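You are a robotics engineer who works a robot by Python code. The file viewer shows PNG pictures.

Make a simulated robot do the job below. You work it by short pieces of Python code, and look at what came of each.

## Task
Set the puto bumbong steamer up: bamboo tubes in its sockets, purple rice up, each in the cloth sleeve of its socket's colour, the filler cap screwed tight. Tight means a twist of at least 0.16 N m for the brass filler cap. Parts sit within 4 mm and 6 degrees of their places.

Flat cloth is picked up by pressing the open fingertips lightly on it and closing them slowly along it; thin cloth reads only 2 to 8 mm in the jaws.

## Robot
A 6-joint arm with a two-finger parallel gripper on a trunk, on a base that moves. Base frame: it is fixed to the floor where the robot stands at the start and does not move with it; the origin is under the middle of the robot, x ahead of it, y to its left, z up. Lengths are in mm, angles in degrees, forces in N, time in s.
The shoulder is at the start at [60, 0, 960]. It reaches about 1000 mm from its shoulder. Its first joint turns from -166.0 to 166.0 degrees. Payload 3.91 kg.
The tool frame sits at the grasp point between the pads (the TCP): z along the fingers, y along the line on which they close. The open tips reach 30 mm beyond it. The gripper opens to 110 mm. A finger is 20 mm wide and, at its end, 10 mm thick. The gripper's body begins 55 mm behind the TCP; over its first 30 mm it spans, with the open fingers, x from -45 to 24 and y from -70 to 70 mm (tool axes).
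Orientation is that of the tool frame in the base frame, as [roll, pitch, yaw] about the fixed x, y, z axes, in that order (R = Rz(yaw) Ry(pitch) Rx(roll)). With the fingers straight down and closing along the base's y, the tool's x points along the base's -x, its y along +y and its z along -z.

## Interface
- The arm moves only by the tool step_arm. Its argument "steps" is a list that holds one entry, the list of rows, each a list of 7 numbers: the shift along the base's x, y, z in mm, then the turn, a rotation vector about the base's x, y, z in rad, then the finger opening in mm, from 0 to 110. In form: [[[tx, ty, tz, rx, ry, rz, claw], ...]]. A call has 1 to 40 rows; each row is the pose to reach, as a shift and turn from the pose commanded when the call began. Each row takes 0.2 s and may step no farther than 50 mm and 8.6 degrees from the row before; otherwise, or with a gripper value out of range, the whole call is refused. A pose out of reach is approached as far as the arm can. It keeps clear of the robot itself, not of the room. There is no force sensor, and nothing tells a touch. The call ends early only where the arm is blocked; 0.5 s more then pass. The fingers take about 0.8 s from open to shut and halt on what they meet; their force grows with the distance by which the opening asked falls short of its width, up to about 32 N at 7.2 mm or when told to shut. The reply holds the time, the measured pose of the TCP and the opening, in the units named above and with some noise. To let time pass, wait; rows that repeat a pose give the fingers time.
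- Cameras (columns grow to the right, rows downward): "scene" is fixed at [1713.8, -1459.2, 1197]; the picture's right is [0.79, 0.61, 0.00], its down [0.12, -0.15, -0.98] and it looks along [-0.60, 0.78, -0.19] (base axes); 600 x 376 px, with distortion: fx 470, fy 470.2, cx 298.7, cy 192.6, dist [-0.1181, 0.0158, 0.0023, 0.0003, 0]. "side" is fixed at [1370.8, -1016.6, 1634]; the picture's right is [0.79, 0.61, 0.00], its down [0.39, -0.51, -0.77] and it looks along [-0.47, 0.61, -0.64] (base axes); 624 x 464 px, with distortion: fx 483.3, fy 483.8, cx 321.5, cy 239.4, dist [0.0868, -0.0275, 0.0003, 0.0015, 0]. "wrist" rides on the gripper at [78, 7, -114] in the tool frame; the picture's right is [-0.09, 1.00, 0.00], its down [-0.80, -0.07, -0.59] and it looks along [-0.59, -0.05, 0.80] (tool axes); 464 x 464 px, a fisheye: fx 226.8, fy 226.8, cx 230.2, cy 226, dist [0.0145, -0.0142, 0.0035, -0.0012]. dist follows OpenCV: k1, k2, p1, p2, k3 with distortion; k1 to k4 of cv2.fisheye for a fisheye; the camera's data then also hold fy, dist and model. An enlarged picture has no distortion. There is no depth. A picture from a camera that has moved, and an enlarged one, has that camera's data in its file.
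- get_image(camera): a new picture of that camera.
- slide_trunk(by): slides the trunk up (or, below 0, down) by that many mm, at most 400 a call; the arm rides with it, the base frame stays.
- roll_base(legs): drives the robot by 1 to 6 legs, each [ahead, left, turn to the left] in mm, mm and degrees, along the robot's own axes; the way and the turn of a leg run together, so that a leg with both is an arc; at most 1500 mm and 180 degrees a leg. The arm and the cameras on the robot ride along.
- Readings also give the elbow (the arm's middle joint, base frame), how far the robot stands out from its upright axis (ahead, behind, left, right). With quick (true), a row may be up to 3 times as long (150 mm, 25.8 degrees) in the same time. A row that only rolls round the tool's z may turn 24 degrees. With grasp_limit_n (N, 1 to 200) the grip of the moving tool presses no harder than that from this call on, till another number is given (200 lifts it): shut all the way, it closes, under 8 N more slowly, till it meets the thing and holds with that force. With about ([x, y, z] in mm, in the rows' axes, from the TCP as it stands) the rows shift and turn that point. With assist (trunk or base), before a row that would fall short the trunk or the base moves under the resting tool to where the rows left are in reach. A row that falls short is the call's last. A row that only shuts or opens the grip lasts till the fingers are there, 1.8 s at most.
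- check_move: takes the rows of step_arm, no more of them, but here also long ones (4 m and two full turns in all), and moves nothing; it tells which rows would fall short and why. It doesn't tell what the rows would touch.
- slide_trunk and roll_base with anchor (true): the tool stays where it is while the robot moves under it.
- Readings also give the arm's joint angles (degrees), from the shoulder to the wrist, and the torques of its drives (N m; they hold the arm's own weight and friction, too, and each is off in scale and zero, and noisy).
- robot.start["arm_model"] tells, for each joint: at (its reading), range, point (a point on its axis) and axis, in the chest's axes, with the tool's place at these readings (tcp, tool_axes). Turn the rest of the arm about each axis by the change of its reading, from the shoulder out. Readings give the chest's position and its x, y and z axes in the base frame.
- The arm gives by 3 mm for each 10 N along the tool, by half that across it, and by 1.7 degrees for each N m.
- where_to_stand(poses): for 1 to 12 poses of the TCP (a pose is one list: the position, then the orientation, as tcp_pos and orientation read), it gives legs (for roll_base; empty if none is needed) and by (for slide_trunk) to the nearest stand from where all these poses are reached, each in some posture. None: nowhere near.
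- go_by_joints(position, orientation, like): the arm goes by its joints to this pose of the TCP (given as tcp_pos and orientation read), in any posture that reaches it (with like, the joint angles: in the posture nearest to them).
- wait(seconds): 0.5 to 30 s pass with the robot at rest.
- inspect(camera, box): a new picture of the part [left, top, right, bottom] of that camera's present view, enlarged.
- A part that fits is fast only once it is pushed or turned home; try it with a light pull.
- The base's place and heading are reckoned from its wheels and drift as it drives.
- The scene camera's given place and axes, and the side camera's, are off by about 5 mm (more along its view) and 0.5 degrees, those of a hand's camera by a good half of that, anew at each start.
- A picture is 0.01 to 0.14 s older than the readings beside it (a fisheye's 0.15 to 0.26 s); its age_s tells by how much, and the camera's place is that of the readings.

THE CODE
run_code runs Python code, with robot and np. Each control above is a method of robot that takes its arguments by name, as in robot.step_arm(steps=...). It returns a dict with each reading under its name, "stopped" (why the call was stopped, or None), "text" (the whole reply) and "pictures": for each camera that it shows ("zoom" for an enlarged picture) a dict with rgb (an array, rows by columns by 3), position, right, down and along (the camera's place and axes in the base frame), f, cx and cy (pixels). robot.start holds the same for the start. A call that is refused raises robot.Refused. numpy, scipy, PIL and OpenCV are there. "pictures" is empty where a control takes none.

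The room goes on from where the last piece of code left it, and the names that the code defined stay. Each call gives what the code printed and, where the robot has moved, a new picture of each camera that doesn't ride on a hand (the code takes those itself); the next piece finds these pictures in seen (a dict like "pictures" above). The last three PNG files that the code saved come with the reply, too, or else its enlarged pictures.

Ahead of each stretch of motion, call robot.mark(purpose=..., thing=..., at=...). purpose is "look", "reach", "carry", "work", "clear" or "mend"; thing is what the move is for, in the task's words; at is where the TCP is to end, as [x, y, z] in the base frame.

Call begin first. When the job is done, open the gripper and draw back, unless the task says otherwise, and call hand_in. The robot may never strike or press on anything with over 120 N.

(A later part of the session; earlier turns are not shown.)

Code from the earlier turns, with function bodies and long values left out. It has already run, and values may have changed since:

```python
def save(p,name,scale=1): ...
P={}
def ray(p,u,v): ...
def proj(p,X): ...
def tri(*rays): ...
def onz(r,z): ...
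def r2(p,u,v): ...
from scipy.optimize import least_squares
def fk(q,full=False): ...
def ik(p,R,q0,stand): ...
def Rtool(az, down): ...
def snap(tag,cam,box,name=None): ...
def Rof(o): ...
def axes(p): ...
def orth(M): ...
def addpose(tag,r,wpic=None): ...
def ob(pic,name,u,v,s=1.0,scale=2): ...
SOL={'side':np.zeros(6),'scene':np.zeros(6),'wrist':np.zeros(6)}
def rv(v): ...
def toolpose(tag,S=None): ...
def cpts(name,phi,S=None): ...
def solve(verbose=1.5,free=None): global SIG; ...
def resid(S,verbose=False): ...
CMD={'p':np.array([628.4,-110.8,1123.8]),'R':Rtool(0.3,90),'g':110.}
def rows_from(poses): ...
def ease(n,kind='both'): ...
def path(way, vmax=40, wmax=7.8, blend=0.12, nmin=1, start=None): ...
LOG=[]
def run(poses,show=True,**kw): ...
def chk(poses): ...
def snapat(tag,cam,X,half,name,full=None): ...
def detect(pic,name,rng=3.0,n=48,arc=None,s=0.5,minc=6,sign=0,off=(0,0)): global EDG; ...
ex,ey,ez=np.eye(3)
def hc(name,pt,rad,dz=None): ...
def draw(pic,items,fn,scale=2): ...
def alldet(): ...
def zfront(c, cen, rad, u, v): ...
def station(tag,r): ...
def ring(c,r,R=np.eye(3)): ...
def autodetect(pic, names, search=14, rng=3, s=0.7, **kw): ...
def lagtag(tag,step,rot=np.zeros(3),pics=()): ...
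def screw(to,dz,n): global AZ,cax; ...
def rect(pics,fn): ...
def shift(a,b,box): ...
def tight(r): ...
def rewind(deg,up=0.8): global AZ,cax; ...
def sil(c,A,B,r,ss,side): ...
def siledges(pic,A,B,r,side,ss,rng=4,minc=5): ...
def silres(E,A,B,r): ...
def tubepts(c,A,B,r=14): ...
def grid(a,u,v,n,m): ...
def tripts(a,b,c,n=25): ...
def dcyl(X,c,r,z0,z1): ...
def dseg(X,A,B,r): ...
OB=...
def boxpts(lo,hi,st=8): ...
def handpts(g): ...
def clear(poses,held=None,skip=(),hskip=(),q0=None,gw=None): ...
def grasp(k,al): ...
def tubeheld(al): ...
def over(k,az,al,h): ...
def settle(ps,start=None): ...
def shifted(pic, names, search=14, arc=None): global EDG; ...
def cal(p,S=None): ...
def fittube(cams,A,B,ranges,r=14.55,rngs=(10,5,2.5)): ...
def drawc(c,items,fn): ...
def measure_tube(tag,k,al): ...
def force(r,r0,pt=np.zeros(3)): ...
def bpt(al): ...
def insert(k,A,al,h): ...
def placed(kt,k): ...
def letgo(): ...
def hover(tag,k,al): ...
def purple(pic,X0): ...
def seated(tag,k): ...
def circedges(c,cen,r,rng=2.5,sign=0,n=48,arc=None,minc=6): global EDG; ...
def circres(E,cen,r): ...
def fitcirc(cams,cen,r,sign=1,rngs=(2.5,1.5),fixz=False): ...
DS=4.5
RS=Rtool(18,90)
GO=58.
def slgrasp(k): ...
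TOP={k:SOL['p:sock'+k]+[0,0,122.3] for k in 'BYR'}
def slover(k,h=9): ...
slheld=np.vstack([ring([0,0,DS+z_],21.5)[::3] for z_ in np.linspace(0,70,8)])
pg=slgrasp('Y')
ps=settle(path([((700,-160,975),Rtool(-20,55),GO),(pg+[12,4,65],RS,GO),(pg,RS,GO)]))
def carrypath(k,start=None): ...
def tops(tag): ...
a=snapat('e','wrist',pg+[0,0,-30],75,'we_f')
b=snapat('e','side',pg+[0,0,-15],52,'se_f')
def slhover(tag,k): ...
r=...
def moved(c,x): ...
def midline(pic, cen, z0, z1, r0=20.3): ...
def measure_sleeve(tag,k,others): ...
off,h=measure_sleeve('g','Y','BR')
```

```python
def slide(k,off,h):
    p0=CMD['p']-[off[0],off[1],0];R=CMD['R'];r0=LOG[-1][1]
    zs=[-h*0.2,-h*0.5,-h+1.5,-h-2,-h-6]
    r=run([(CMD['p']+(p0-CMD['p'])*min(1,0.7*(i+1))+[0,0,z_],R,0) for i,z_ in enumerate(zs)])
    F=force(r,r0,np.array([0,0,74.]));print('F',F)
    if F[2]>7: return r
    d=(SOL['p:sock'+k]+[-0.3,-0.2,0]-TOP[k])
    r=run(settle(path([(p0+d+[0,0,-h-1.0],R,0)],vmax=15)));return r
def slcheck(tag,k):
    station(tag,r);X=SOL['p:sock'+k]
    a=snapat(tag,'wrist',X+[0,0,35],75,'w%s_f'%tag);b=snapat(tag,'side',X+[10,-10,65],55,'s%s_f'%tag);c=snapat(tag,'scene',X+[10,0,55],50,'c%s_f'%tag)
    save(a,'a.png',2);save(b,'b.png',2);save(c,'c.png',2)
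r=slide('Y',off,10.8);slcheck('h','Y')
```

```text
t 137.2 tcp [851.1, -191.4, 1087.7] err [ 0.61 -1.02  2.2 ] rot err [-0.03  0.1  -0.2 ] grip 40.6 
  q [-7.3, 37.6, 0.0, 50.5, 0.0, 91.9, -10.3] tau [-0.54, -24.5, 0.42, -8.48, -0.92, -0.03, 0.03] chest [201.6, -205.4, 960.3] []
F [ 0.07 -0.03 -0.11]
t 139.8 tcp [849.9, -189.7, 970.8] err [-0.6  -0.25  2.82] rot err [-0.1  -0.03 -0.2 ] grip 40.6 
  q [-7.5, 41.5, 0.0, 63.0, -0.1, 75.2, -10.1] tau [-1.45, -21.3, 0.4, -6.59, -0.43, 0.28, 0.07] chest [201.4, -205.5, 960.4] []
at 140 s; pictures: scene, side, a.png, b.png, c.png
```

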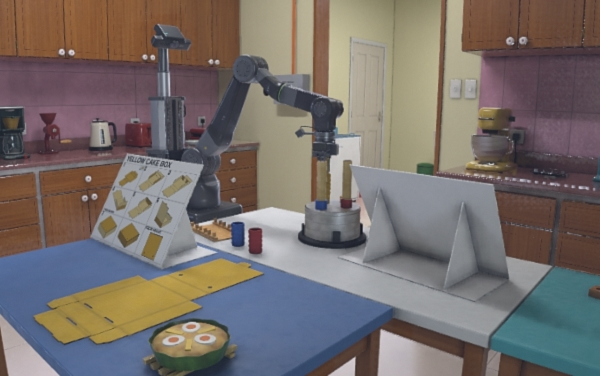

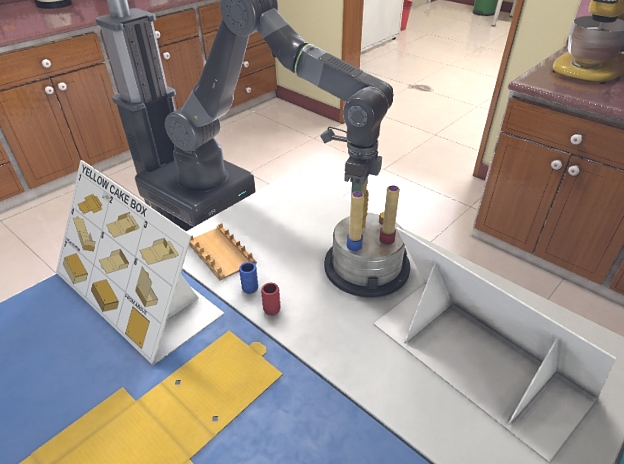

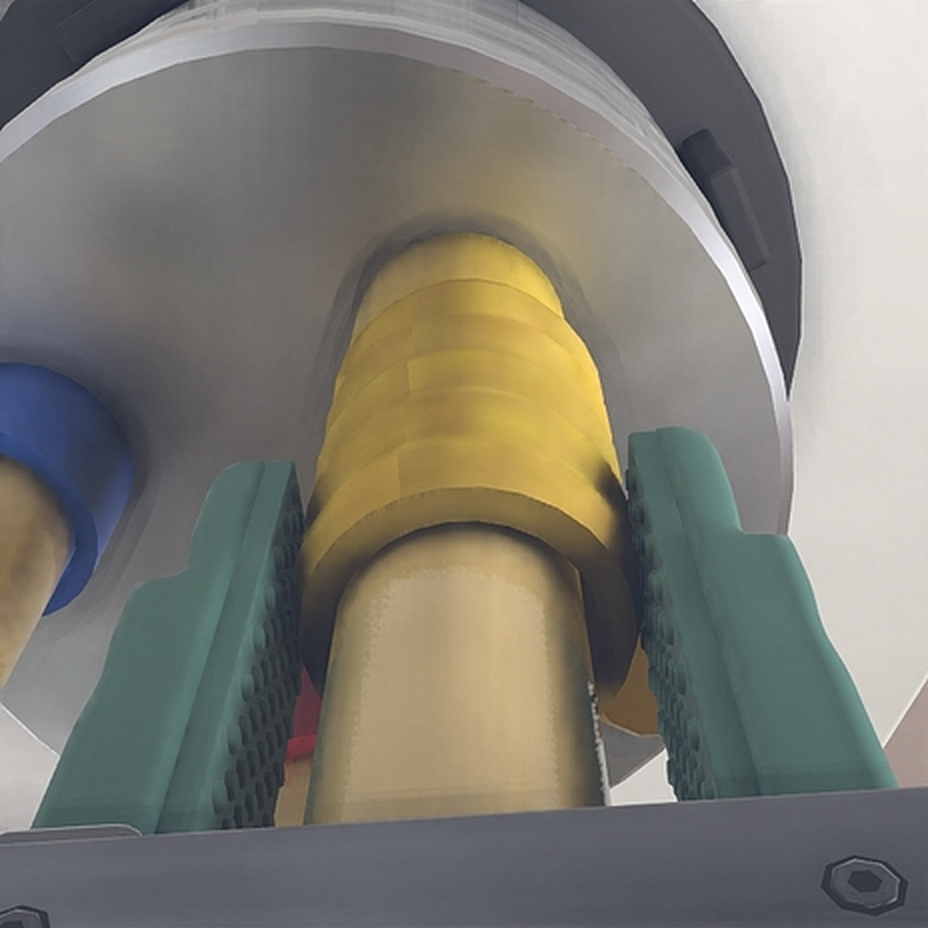

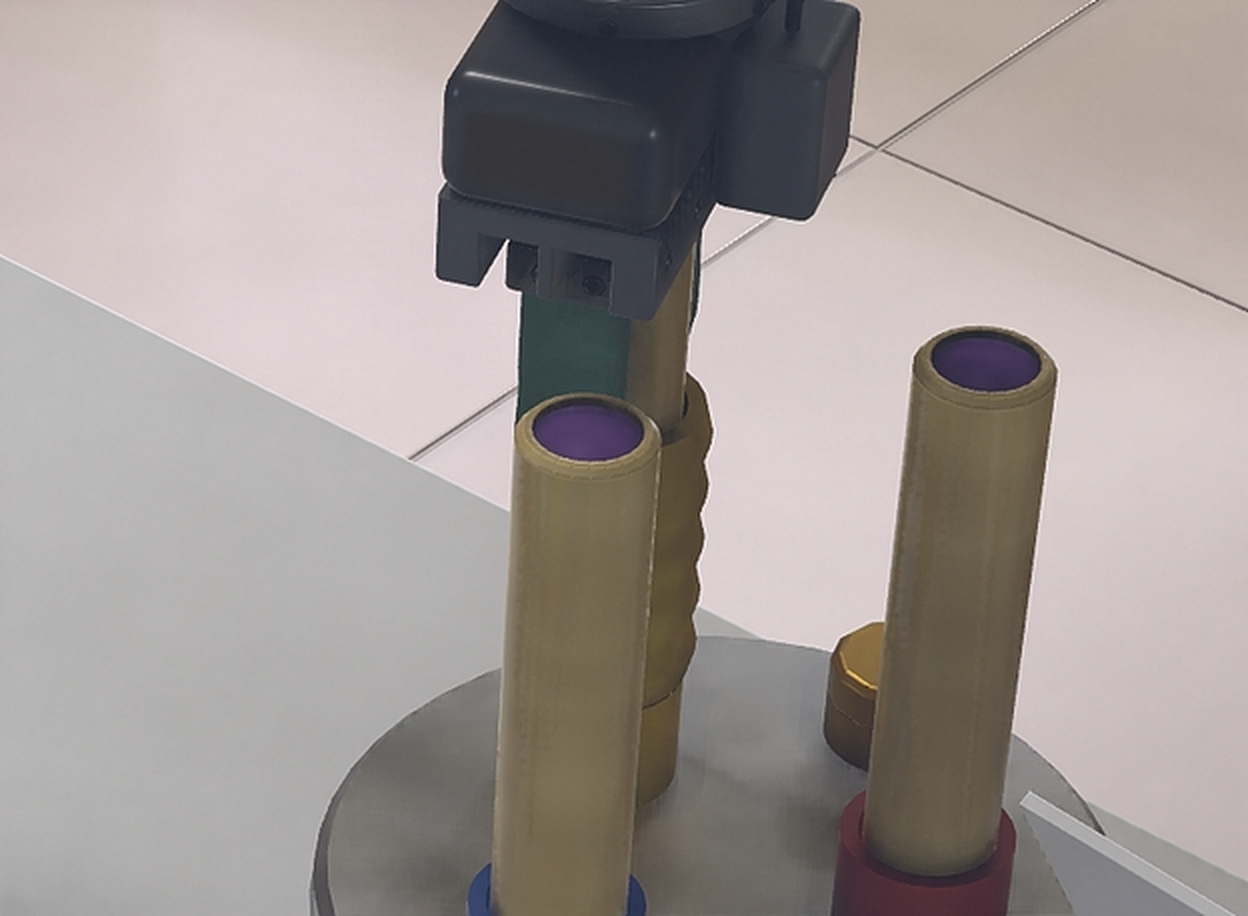

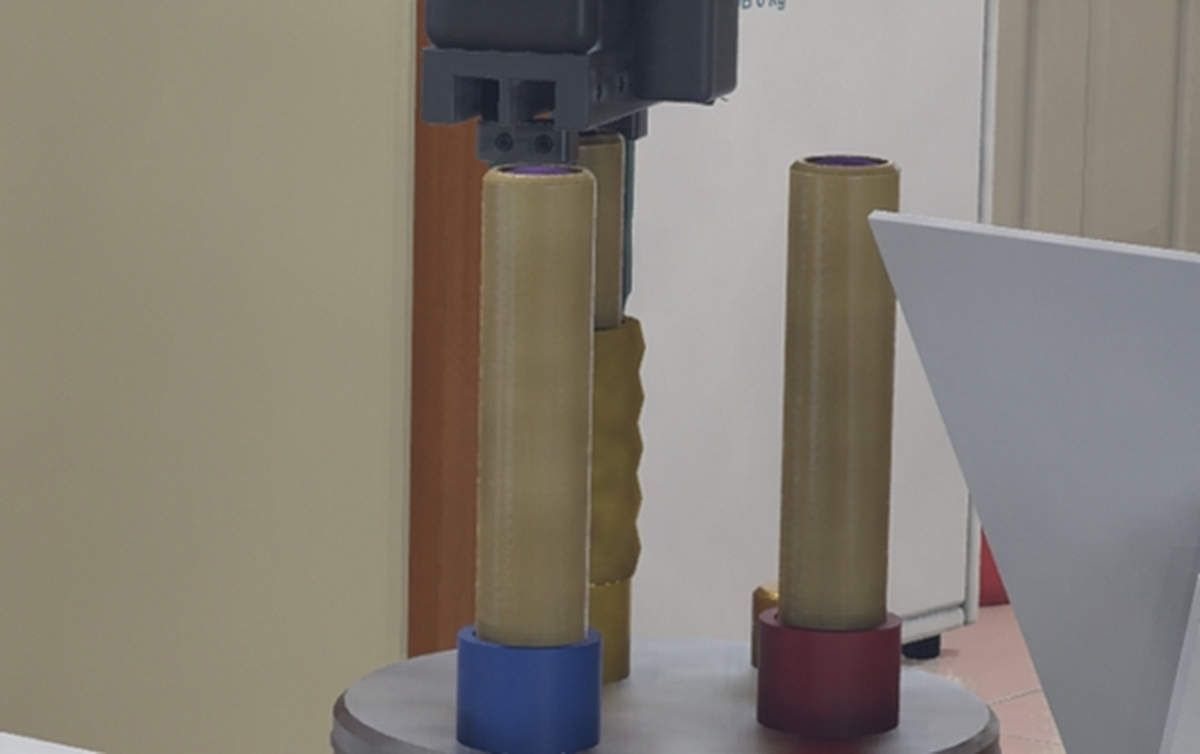

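```python
def sleeved(k):
    OB.pop('sl'+k);OB['on'+k]=lambda X,k=k:dcyl(X,SOL['p:sock'+k],21,896,966)
def letgo_sl(name,v):
    robot.mark(purpose='clear',thing=name,at=[round(float(x)) for x in CMD['p']+v])
    ps=[(CMD['p'],RS,GO)]+path([(CMD['p']+v,RS,GO)],vmax=24,start=(CMD['p'],RS,GO))
    clear(ps);return run(ps)
sleeved('Y')
back=RS[:,0]
r=letgo_sl('yellow cloth sleeve',back*48+[0,0,22])
OFFs=np.array([0.6,-0.8,0.3])
pg=slgrasp('B')
ps=settle(path([((760,-290,975),RS,GO),(pg+[3,10,65],RS,GO),(pg,RS,GO)],vmax=36))
clear(ps)
snap('0','side',[215,250,305,320],'s_sl2');sh=shift('s_sl','s_sl2',(170,70,450,300));print(sh)
robot.mark(purpose='reach',thing='blue cloth sleeve',at=[round(float(v)) for v in pg])
```

```text
n 5 hand {'sockY': (42.9, 0), 'upR': (30.3, 0), 'upB': (4.7, 0), 'upY': (4.7, 0), 'onY': (7.0, 0)} held {}
  q min [ -8.  35.   0.  63.  -0.  74. -11.] max [ -7.  42.   0.  71.  -0.  75. -10.] step [0. 2. 0. 3. 0. 0. 0.] end [ -7.  35.   0.  71.  -0.  74. -11.]
t 141.8 tcp [806.0, -206.2, 990.9] err [ 1.15 -1.91  0.92] rot err [-0.1  -0.03 -0.2 ] grip 57.7 
  q [-6.6, 35.0, 0.0, 70.6, -0.1, 74.1, -11.0] tau [-0.47, -21.36, 0.35, -8.03, -0.9, 0.07, 0.0] chest [201.3, -205.5, 960.3] []
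n 15 hand {'table': (44.0, 14), 'slB': (3.9, 11), 'upB': (41.5, 0), 'upY': (29.0, 1), 'onY': (30.5, 0)} held {}
  q min [ -6.  32.   0.  71.  -0.  51. -39.] max [ 22.  44.   0.  85.  -0.  74. -12.] step [3. 2. 0. 2. 0. 3. 3.] end [ 22.  44.   0.  85.  -0.  51. -39.]
[0.07 0.07]
at 142 s; pictures: scene, side, 235_zoom.png
```

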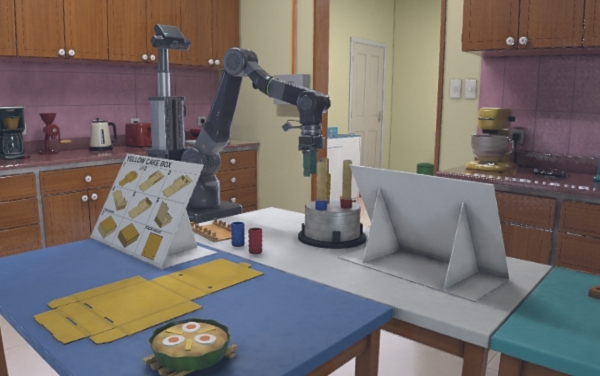

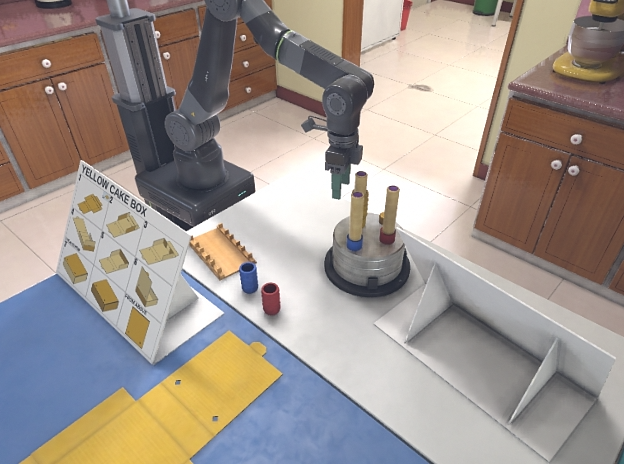

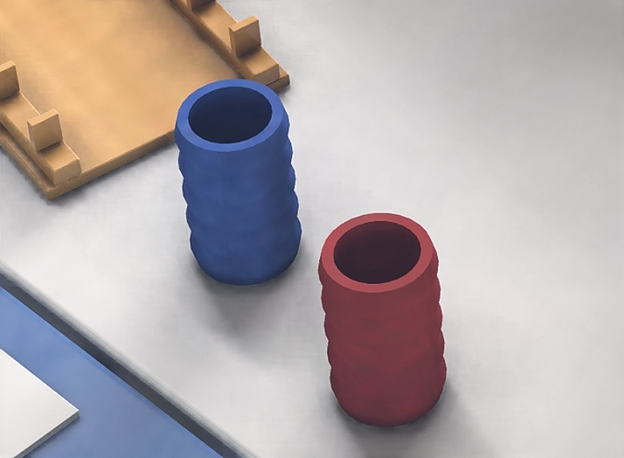

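```python
ps=settle(path([((760,-290,980),RS,GO),(pg+[0,1,78],RS,GO),(pg,RS,GO)],vmax=36))
clear(ps)
r=run(ps)
r=run([(CMD['p'],CMD['R'],0.)])
station('i',r);c=dict(cal(snapat('i','wrist',pg+[0,0,-30],75,'wi_f')),done=True);t,R=toolpose('i')
cen,ri,m=fitcirc([c],t+R@[0,0,4.0],15.35,sign=1,rngs=(12,4,2),fixz=True);st=R.T@(cen-t);print('in tool',st,ri,m)
def slover(k,h=9): return TOP[k]+[0,0,h+70+DS]-np.array([-0.4,-0.8,0.5])-RS@[st[0],st[1],0]
robot.mark(purpose='carry',thing='blue cloth sleeve',at=[round(float(v)) for v in slover('B')-[0,0,131]])
ps=carrypath('B');clear(ps,slheld,skip=['slB'],gw=42)
if 37<r['grip_width']<45 and np.abs(st[:2]).max()<6:
    r=run(ps);slhover('j','B')
    off,h=measure_sleeve('j','B','R')
```

```text
n 15 hand {'table': (44.0, 14), 'slB': (6.3, 11), 'upB': (41.9, 0), 'upY': (30.1, 1), 'onY': (30.6, 0)} held {}
  q min [ -6.  31.   0.  71.  -0.  51. -39.] max [ 22.  44.   0.  85.  -0.  74. -12.] step [4. 2. 0. 2. 0. 3. 4.] end [ 22.  44.   0.  85.  -0.  51. -39.]
t 145.7 tcp [713.3, -451.6, 834.9] err [1.28 0.09 1.43] rot err [-0.03  0.1  -0.2 ] grip 57.7 
  q [21.7, 43.6, 0.0, 85.3, 0.0, 51.0, -39.3] tau [-0.84, -22.49, 0.35, -5.93, -0.79, 0.09, 0.07] chest [202.6, -205.6, 959.8] []
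t 147.3 tcp [713.3, -451.9, 835.3] err [ 1.28 -0.21  1.83] rot err [-0.16  0.16  0.  ] grip 40.6 
  q [21.7, 43.7, 0.0, 85.1, -0.1, 51.3, -39.1] tau [-0.92, -21.81, 0.32, -5.27, -0.54, -0.09, 0.02] chest [202.4, -205.5, 959.8] []
in tool [ 0.49 -0.11  4.  ] 15.090965567345817 0.17195596882529507
n 18 hand {} held {'table': (5.8, 0), 'slR': (38.6, 4), 'upB': (10.0, 17)}
  q min [ -0.  35.   0.  36.  -0.  52. -39.] max [ 22.  45.   0.  85.  -0.  99. -17.] step [2. 2. 0. 6. 0. 5. 2.] end [ -0.  45.   0.  36.  -0.  99. -17.]
t 151.5 tcp [893.0, -264.1, 1102.1] err [-1.14 -0.43  0.97] rot err [-0.03  0.1   0.  ] grip 40.6 
  q [-0.2, 44.7, 0.0, 36.1, 0.0, 99.2, -17.4] tau [-0.66, -26.65, 0.3, -8.77, -0.94, 0.07, 0.01] chest [202.6, -205.5, 960.4] []
sleeve top in tool [-0.04 -0.16  4.8 ] r 15.19 0.15
cam corr [-0.32  0.4   0.12  0.06  0.01  0.23]
wrist: bottom rel tube top [-0.76  1.34  9.31]  tilt [ 0.1  -0.03]
s offset along [0.84 0.54] 0.52 0.04 30 wrist says 0.09
c offset along [0.82 0.57] 0.6 0.04 30 wrist says 0.14
offset [-0.36  1.49]
at 152 s; pictures: scene, side, a.png, b.png, c.png
```

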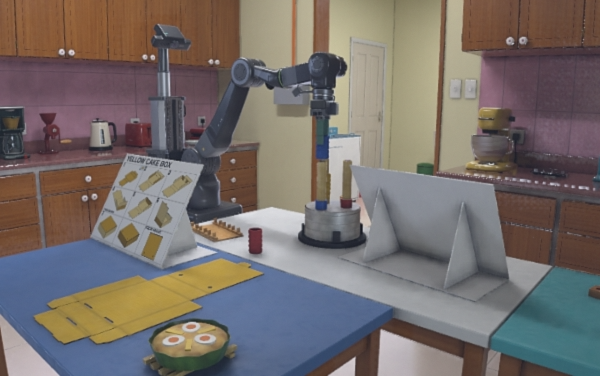

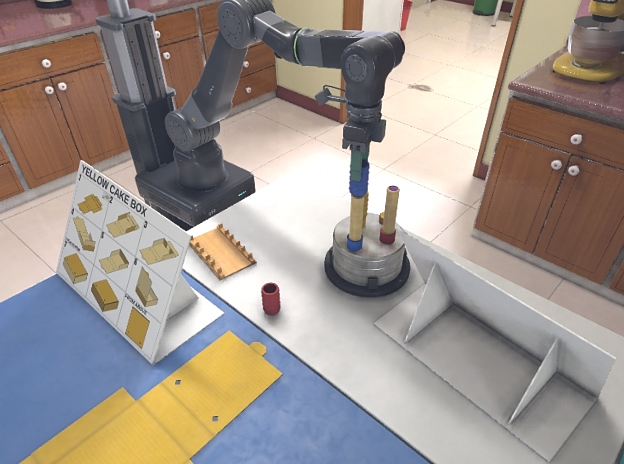

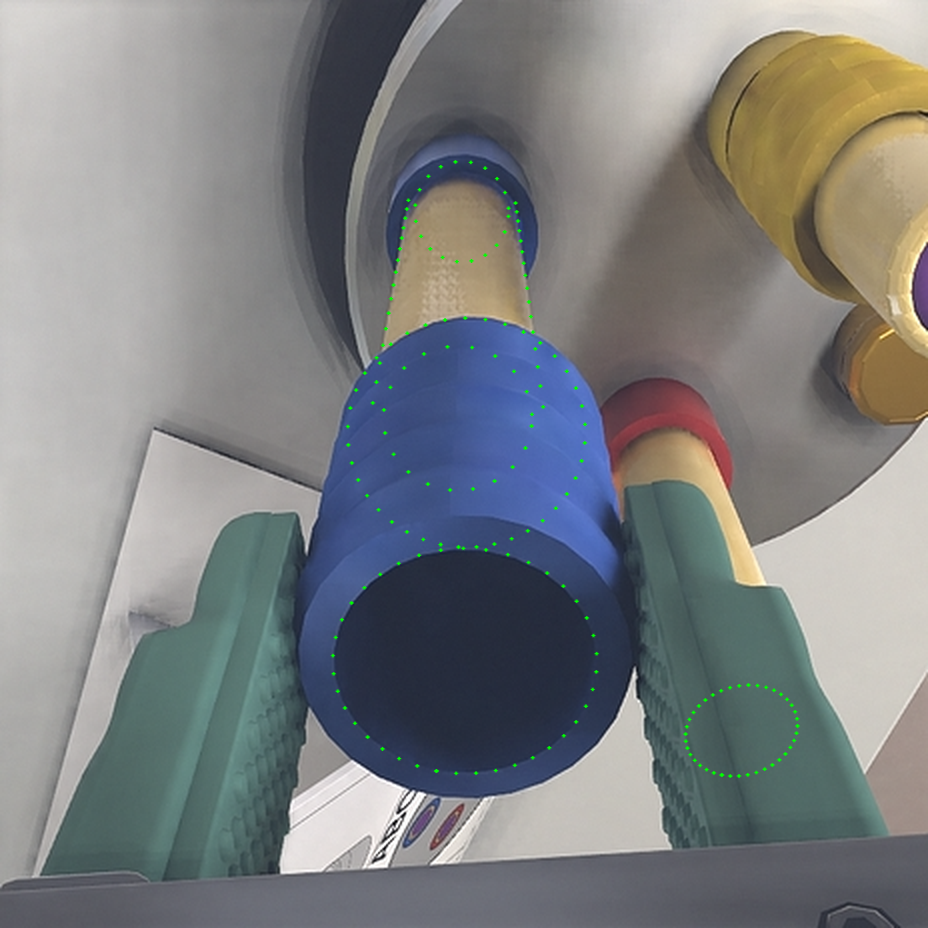

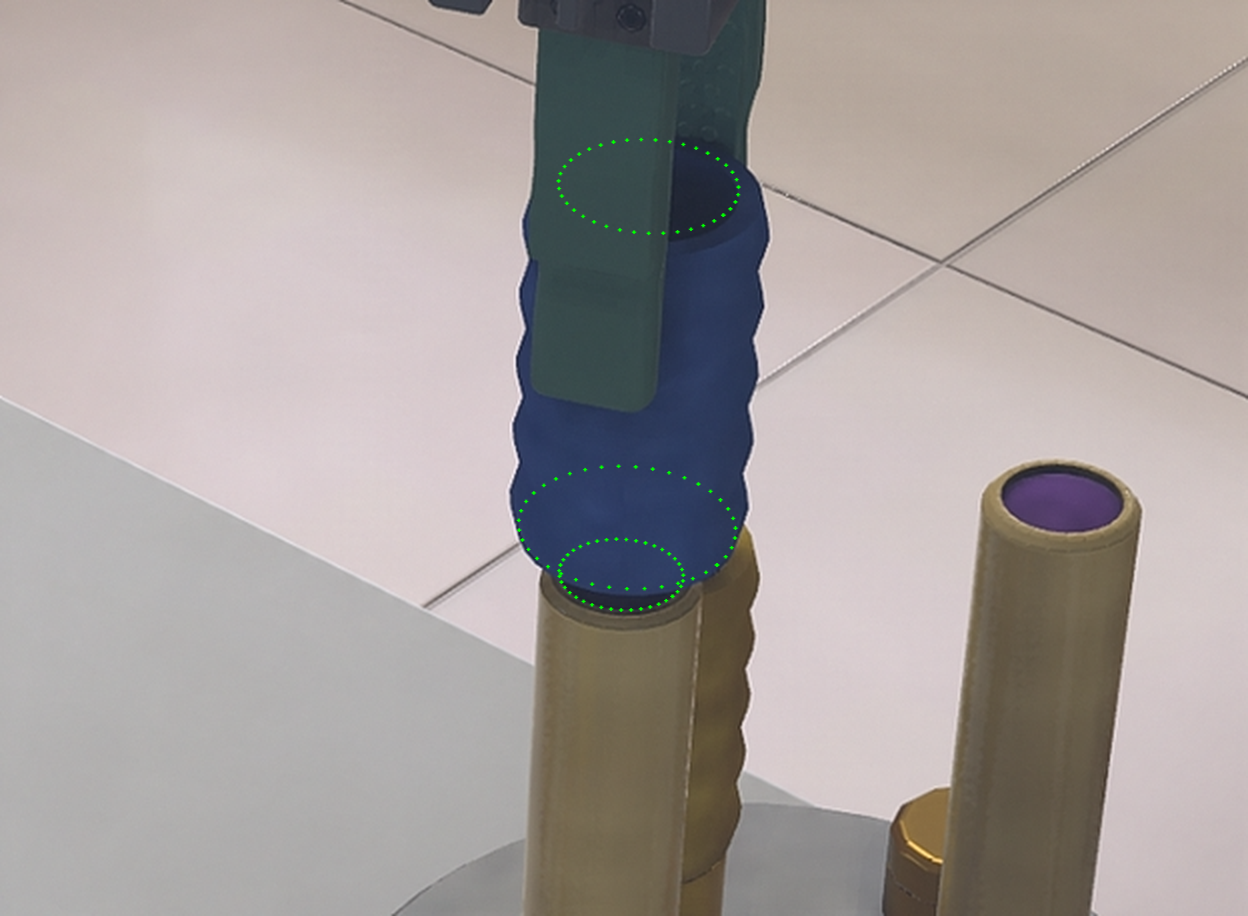

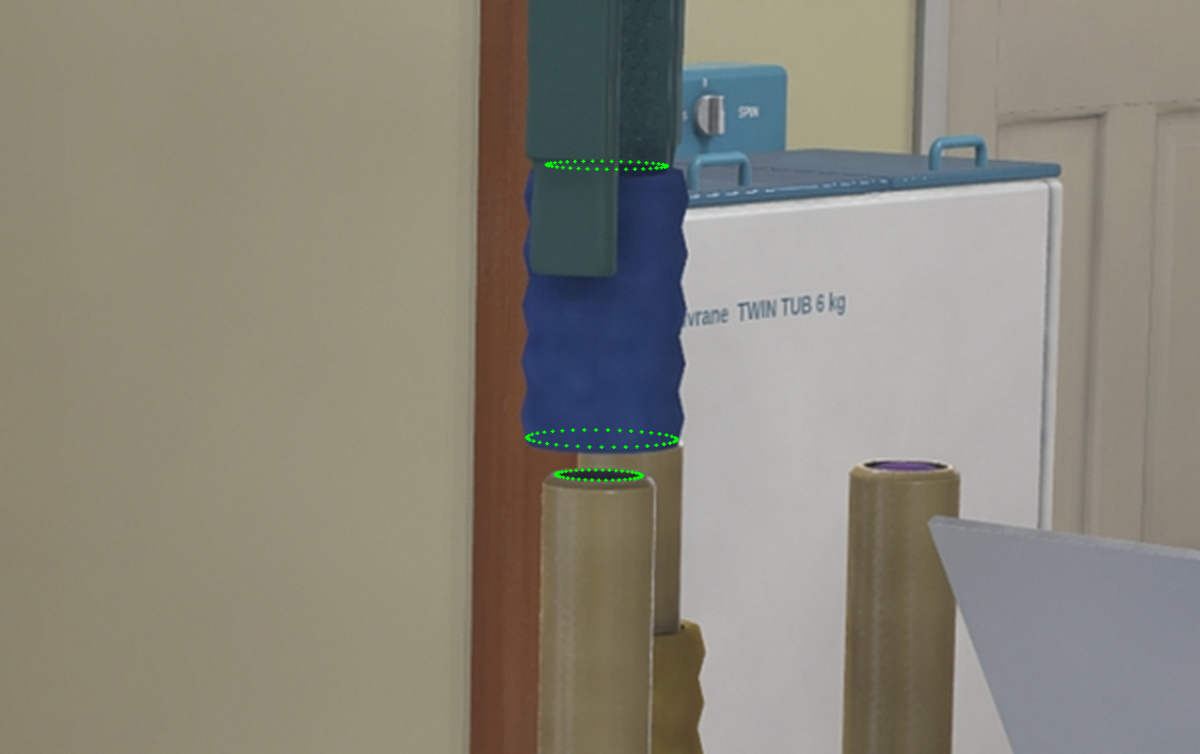

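```python
r=slide('B',off,7.8);slcheck('k','B')
```

```text
t 153.0 tcp [893.7, -266.8, 1087.8] err [-0.8  -1.64  0.47] rot err [-0.03  0.1   0.  ] grip 40.5 
  q [0.0, 44.8, 0.0, 38.4, 0.0, 96.8, -17.6] tau [-0.91, -27.3, 0.31, -8.74, -0.93, -0.06, 0.07] chest [202.6, -205.5, 960.4] []
F [-0.29 -0.2  -0.31]
t 155.6 tcp [893.7, -265.6, 972.3] err [-0.2  -0.27  2.11] rot err [-0.06 -0.13 -0.1 ] grip 40.5 
  q [0.0, 47.5, 0.0, 51.9, 0.0, 80.3, -17.6] tau [-0.9, -24.05, 0.43, -6.33, -0.79, 0.13, 0.1] chest [202.5, -205.5, 960.4] []
at 156 s; pictures: scene, side, a.png, b.png, c.png
```

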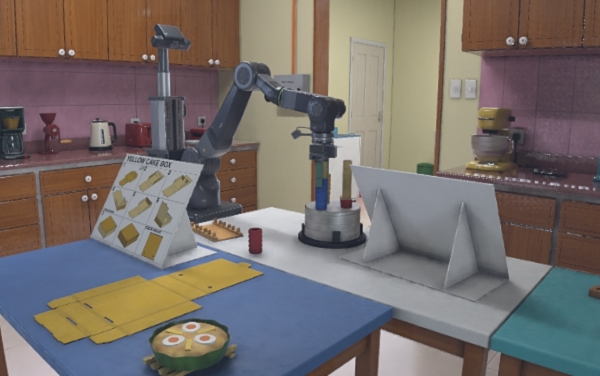

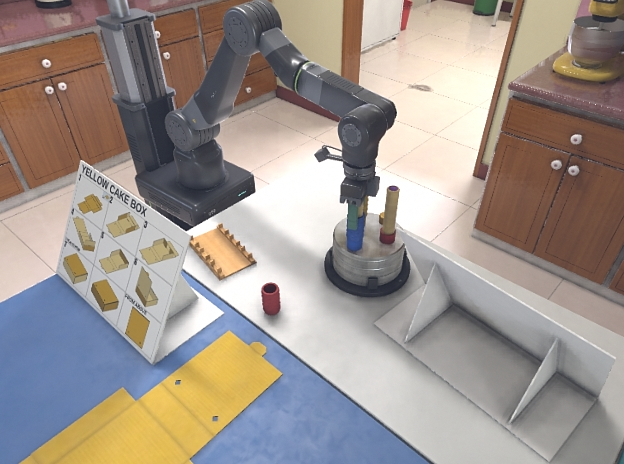

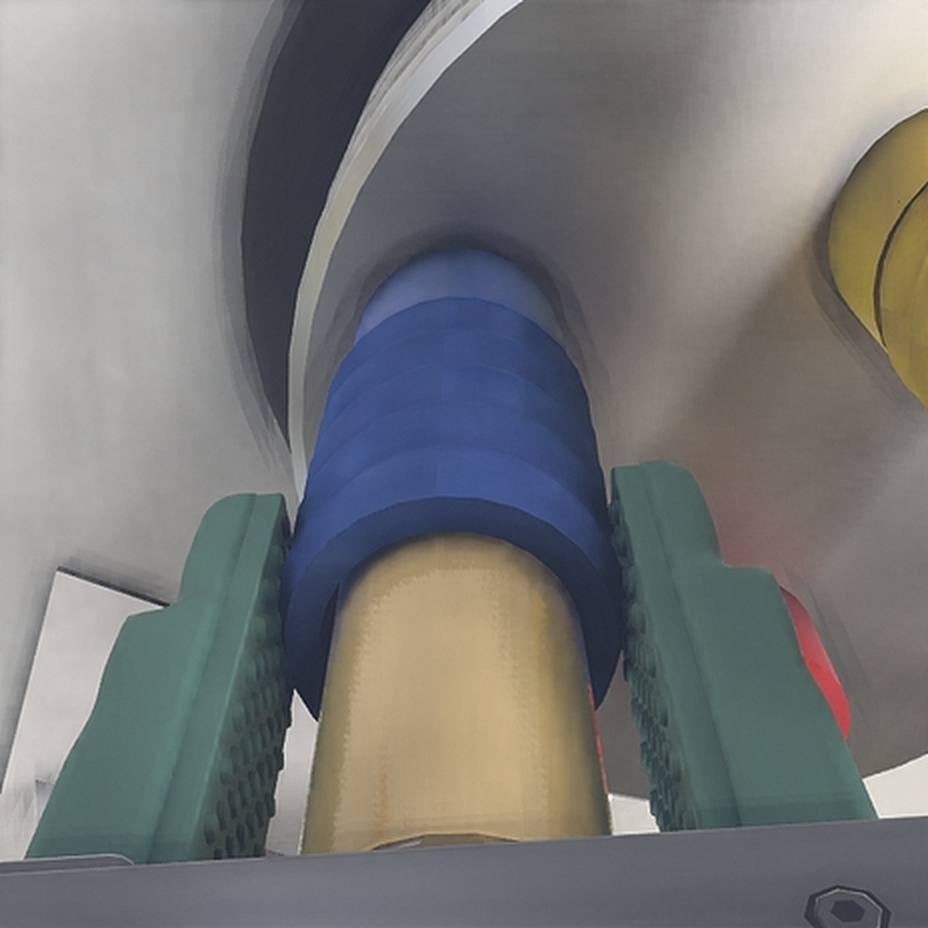

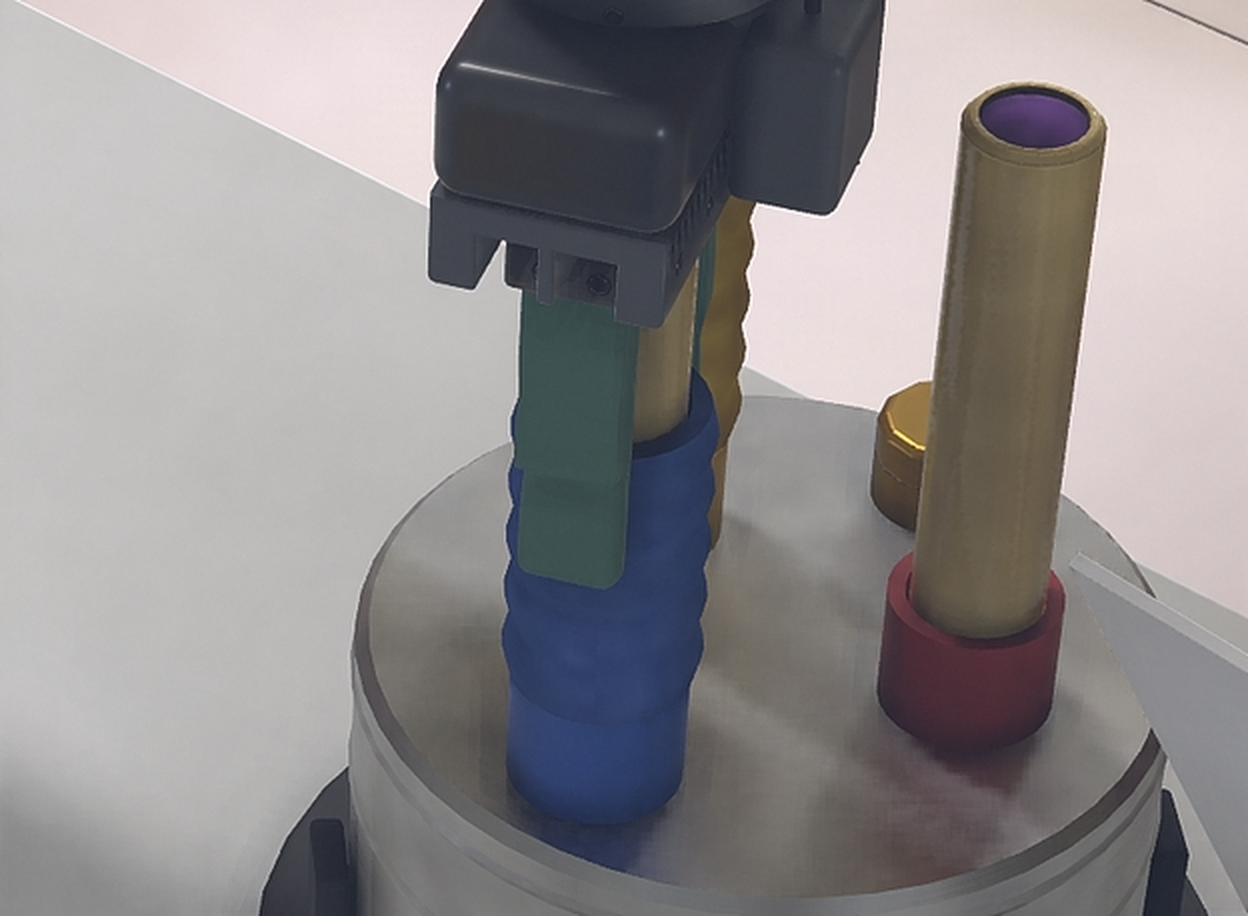

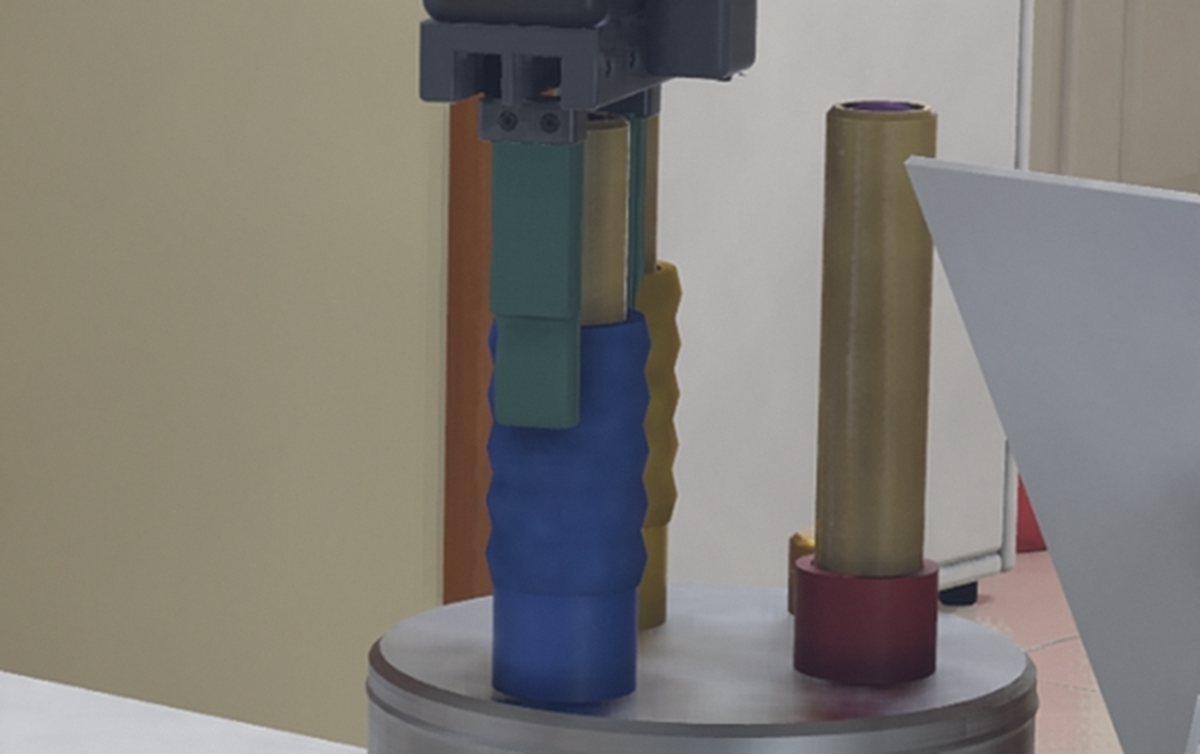

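```python
sleeved('B')
r=letgo_sl('blue cloth sleeve',back*50+[0,0,20])
tops('l')
OFFs=np.array([1.0,-0.4,0.9])
pg=slgrasp('R')
ps=settle(path([((822,-350,975),RS,GO),(pg+[0,1,78],RS,GO),(pg,RS,GO)],vmax=36))
clear(ps)
robot.mark(purpose='reach',thing='red cloth sleeve',at=[round(float(v)) for v in pg])
r=run(ps)
r=run([(CMD['p'],CMD['R'],0.)])
station('m',r);c=dict(cal(snapat('m','wrist',pg+[0,0,-30],75,'wm_f')),done=True);t,R=toolpose('m')
cen,ri,m=fitcirc([c],t+R@[0,0,4.8],15.35,sign=1,rngs=(12,4,2),fixz=True);st=R.T@(cen-t);print('in tool',st,ri,m)
def slover(k,h=10): return TOP[k]+[0,0,h+70+DS]-np.array([-0.6,0.0,0.0])-RS@[st[0],st[1],0]
ps=carrypath('R');clear(ps,slheld,skip=['slR'],gw=42);chk(ps)
save(P['wm_f'],'a.png',2)
```

```text
n 5 hand {'upR': (27.0, 0), 'upB': (6.9, 0), 'upY': (6.9, 0), 'onY': (19.0, 0), 'onB': (7.2, 1)} held {}
  q min [ -0.  41.   0.  52.  -0.  78. -19.] max [  1.  48.   0.  61.  -0.  80. -18.] step [1. 2. 0. 3. 0. 1. 1.] end [  1.  41.   0.  61.  -0.  78. -19.]
t 157.4 tcp [845.5, -282.0, 989.0] err [-0.85 -1.22 -1.19] rot err [-0.16 -0.16 -0.1 ] grip 58.7 
  q [1.5, 40.6, 0.0, 61.4, 0.0, 77.8, -19.1] tau [-0.82, -23.73, 0.27, -8.37, -1.0, 0.11, 0.03] chest [202.3, -205.6, 960.4] []
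B [ 13.09  -8.51 133.99] 11.6 0.31
Y [ -0.74  -0.   122.5 ] 11.13 0.16
R [ -0.12   0.55 122.25] 11.16 0.13
n 13 hand {'table': (43.3, 12), 'slR': (6.6, 9), 'upB': (27.4, 1), 'upY': (27.5, 0), 'onY': (37.9, 0), 'onB': (28.2, 0)} held {}
  q min [  2.  40.   0.  61.  -0.  60. -38.] max [ 20.  53.   0.  67.  -0.  78. -20.] step [3. 2. 0. 1. 0. 3. 3.] end [ 20.  53.   0.  67.  -0.  60. -38.]
t 160.8 tcp [804.1, -471.1, 834.5] err [ 2.5 -0.8  1.7] rot err [-0.1  -0.03 -0.1 ] grip 58.7 
  q [20.3, 52.4, 0.0, 67.3, 0.0, 60.1, -37.8] tau [-0.92, -26.58, 0.36, -6.86, -0.87, 0.1, 0.08] chest [201.7, -206.4, 960.2] []
t 162.0 tcp [802.5, -471.4, 833.6] err [ 0.9 -1.1  0.8] rot err [ 0.06  0.13 -0.2 ] grip 40.9 
  q [20.3, 52.4, 0.0, 67.3, 0.1, 60.3, -37.9] tau [-0.57, -26.67, 0.43, -6.99, -0.82, 0.1, 0.03] chest [201.7, -206.4, 960.2] []
in tool [-1.15 -0.08  4.8 ] 15.397616432252889 0.1065927786938226
n 20 hand {} held {'table': (5.0, 0), 'upR': (11.8, 19), 'upB': (15.9, 14)}
  q min [ -6.  42.   0.  20.  -0.  61. -38.] max [ 20.  54.   0.  67.  -0. 106. -12.] step [3. 2. 0. 6. 0. 5. 3.] end [ -6.  54.   0.  20.  -0. 106. -12.]
every row is in reach
at 162 s; pictures: scene, side, a.png
```

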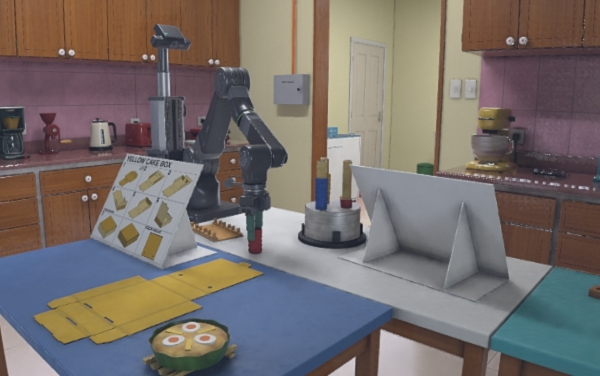

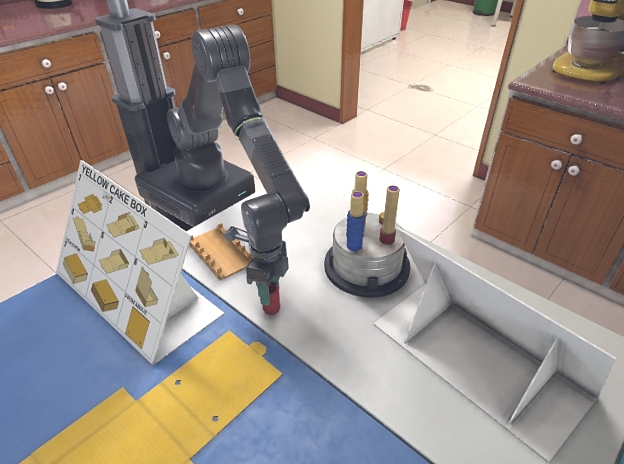

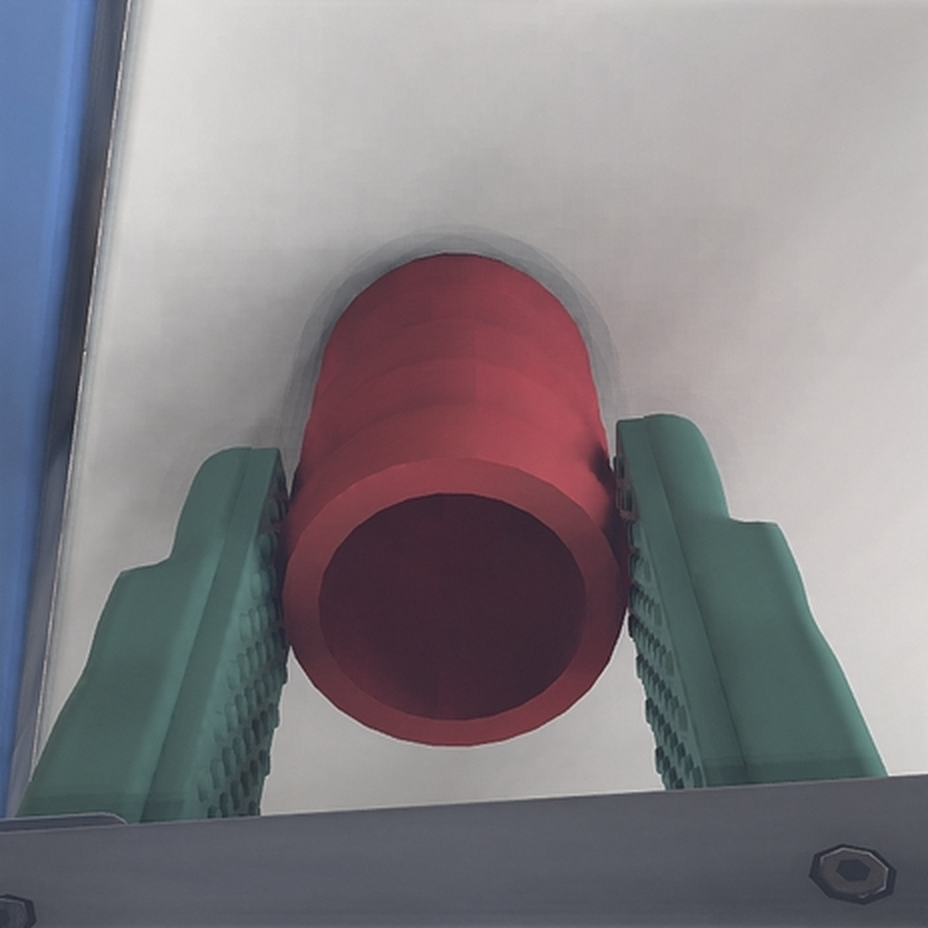

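```python
TOP['B']=SOL['p:sockB']+[0,0,122.3]
tops('n');save(P['sl_t'],'a.png',1);save(P['sn_t'],'b.png',2);save(P['cn_t'],'c.png',2)
```

```text
B [ -0.4   -0.12 122.15] 11.11 0.16
Y [ -0.76  -0.   122.49] 11.14 0.14
R [ -0.12   0.55 122.24] 11.16 0.13
at 162 s; pictures: a.png, b.png, c.png
```

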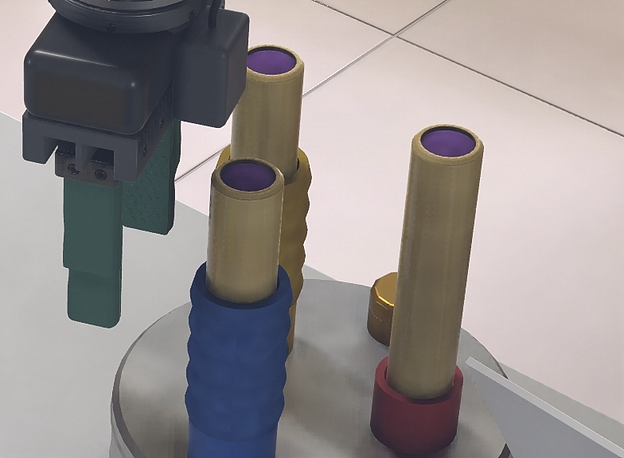

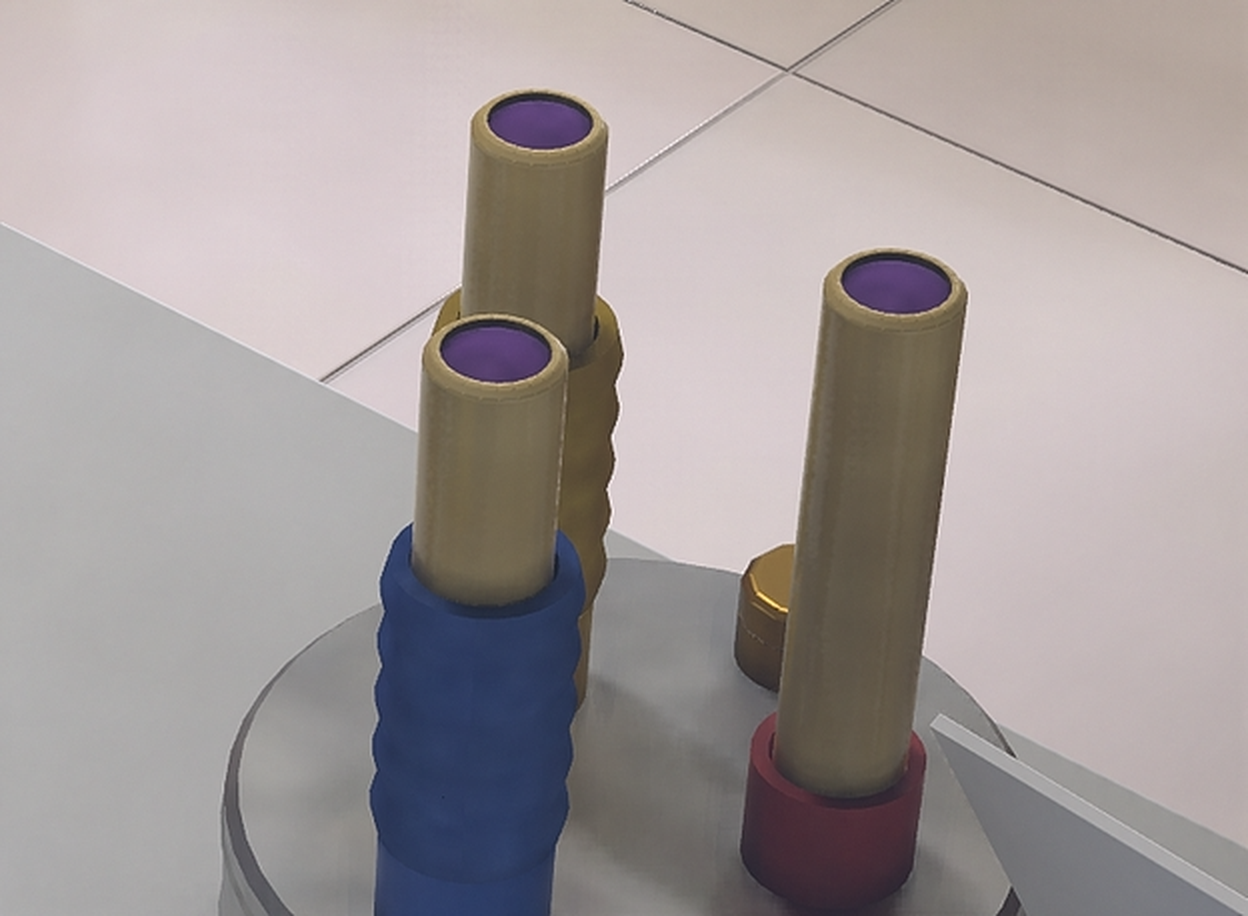

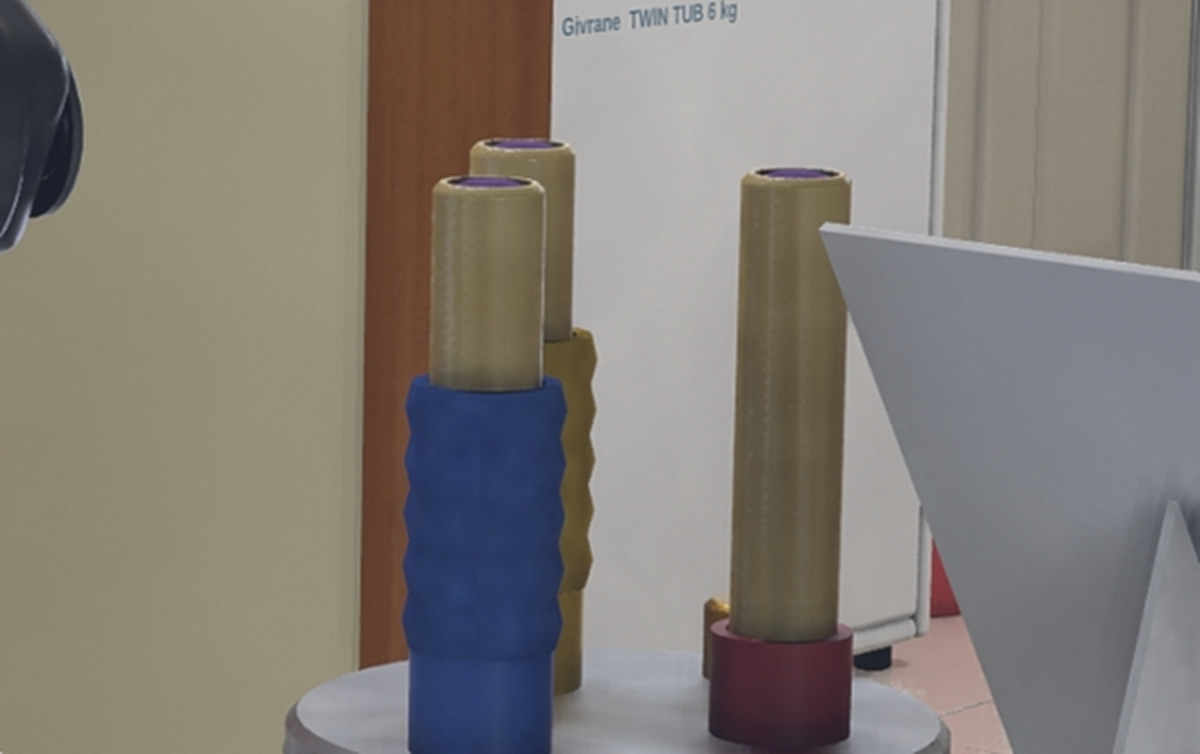

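```python
robot.mark(purpose='carry',thing='red cloth sleeve',at=[round(float(v)) for v in slover('R')-[0,0,132]])
r=run(ps);slhover('o','R')
off,h=measure_sleeve('o','R','')
```

```text
t 166.8 tcp [942.1, -196.2, 1102.4] err [ 0.05 -0.84 -0.35] rot err [ 0.06  0.13 -0.2 ] grip 40.9 
  q [-5.9, 53.6, 0.0, 19.9, 0.1, 106.5, -11.7] tau [-0.48, -29.92, 0.36, -8.51, -0.82, -0.04, 0.0] chest [202.1, -205.7, 958.9] []
sleeve top in tool [-1.19 -0.08  4.8 ] r 15.38 0.1
cam corr [-0.17  2.64 -0.   -0.18 -0.02  0.01]
wrist: bottom rel tube top [0.42 1.31 9.33]  tilt [0.1  0.11]
s offset along [0.88 0.47] -0.15 0.04 30 wrist says 0.99
c offset along [0.85 0.52] -0.17 0.03 30 wrist says 1.05
offset [-0.63  0.94]
at 167 s; pictures: scene, side, a.png, b.png, c.png
```

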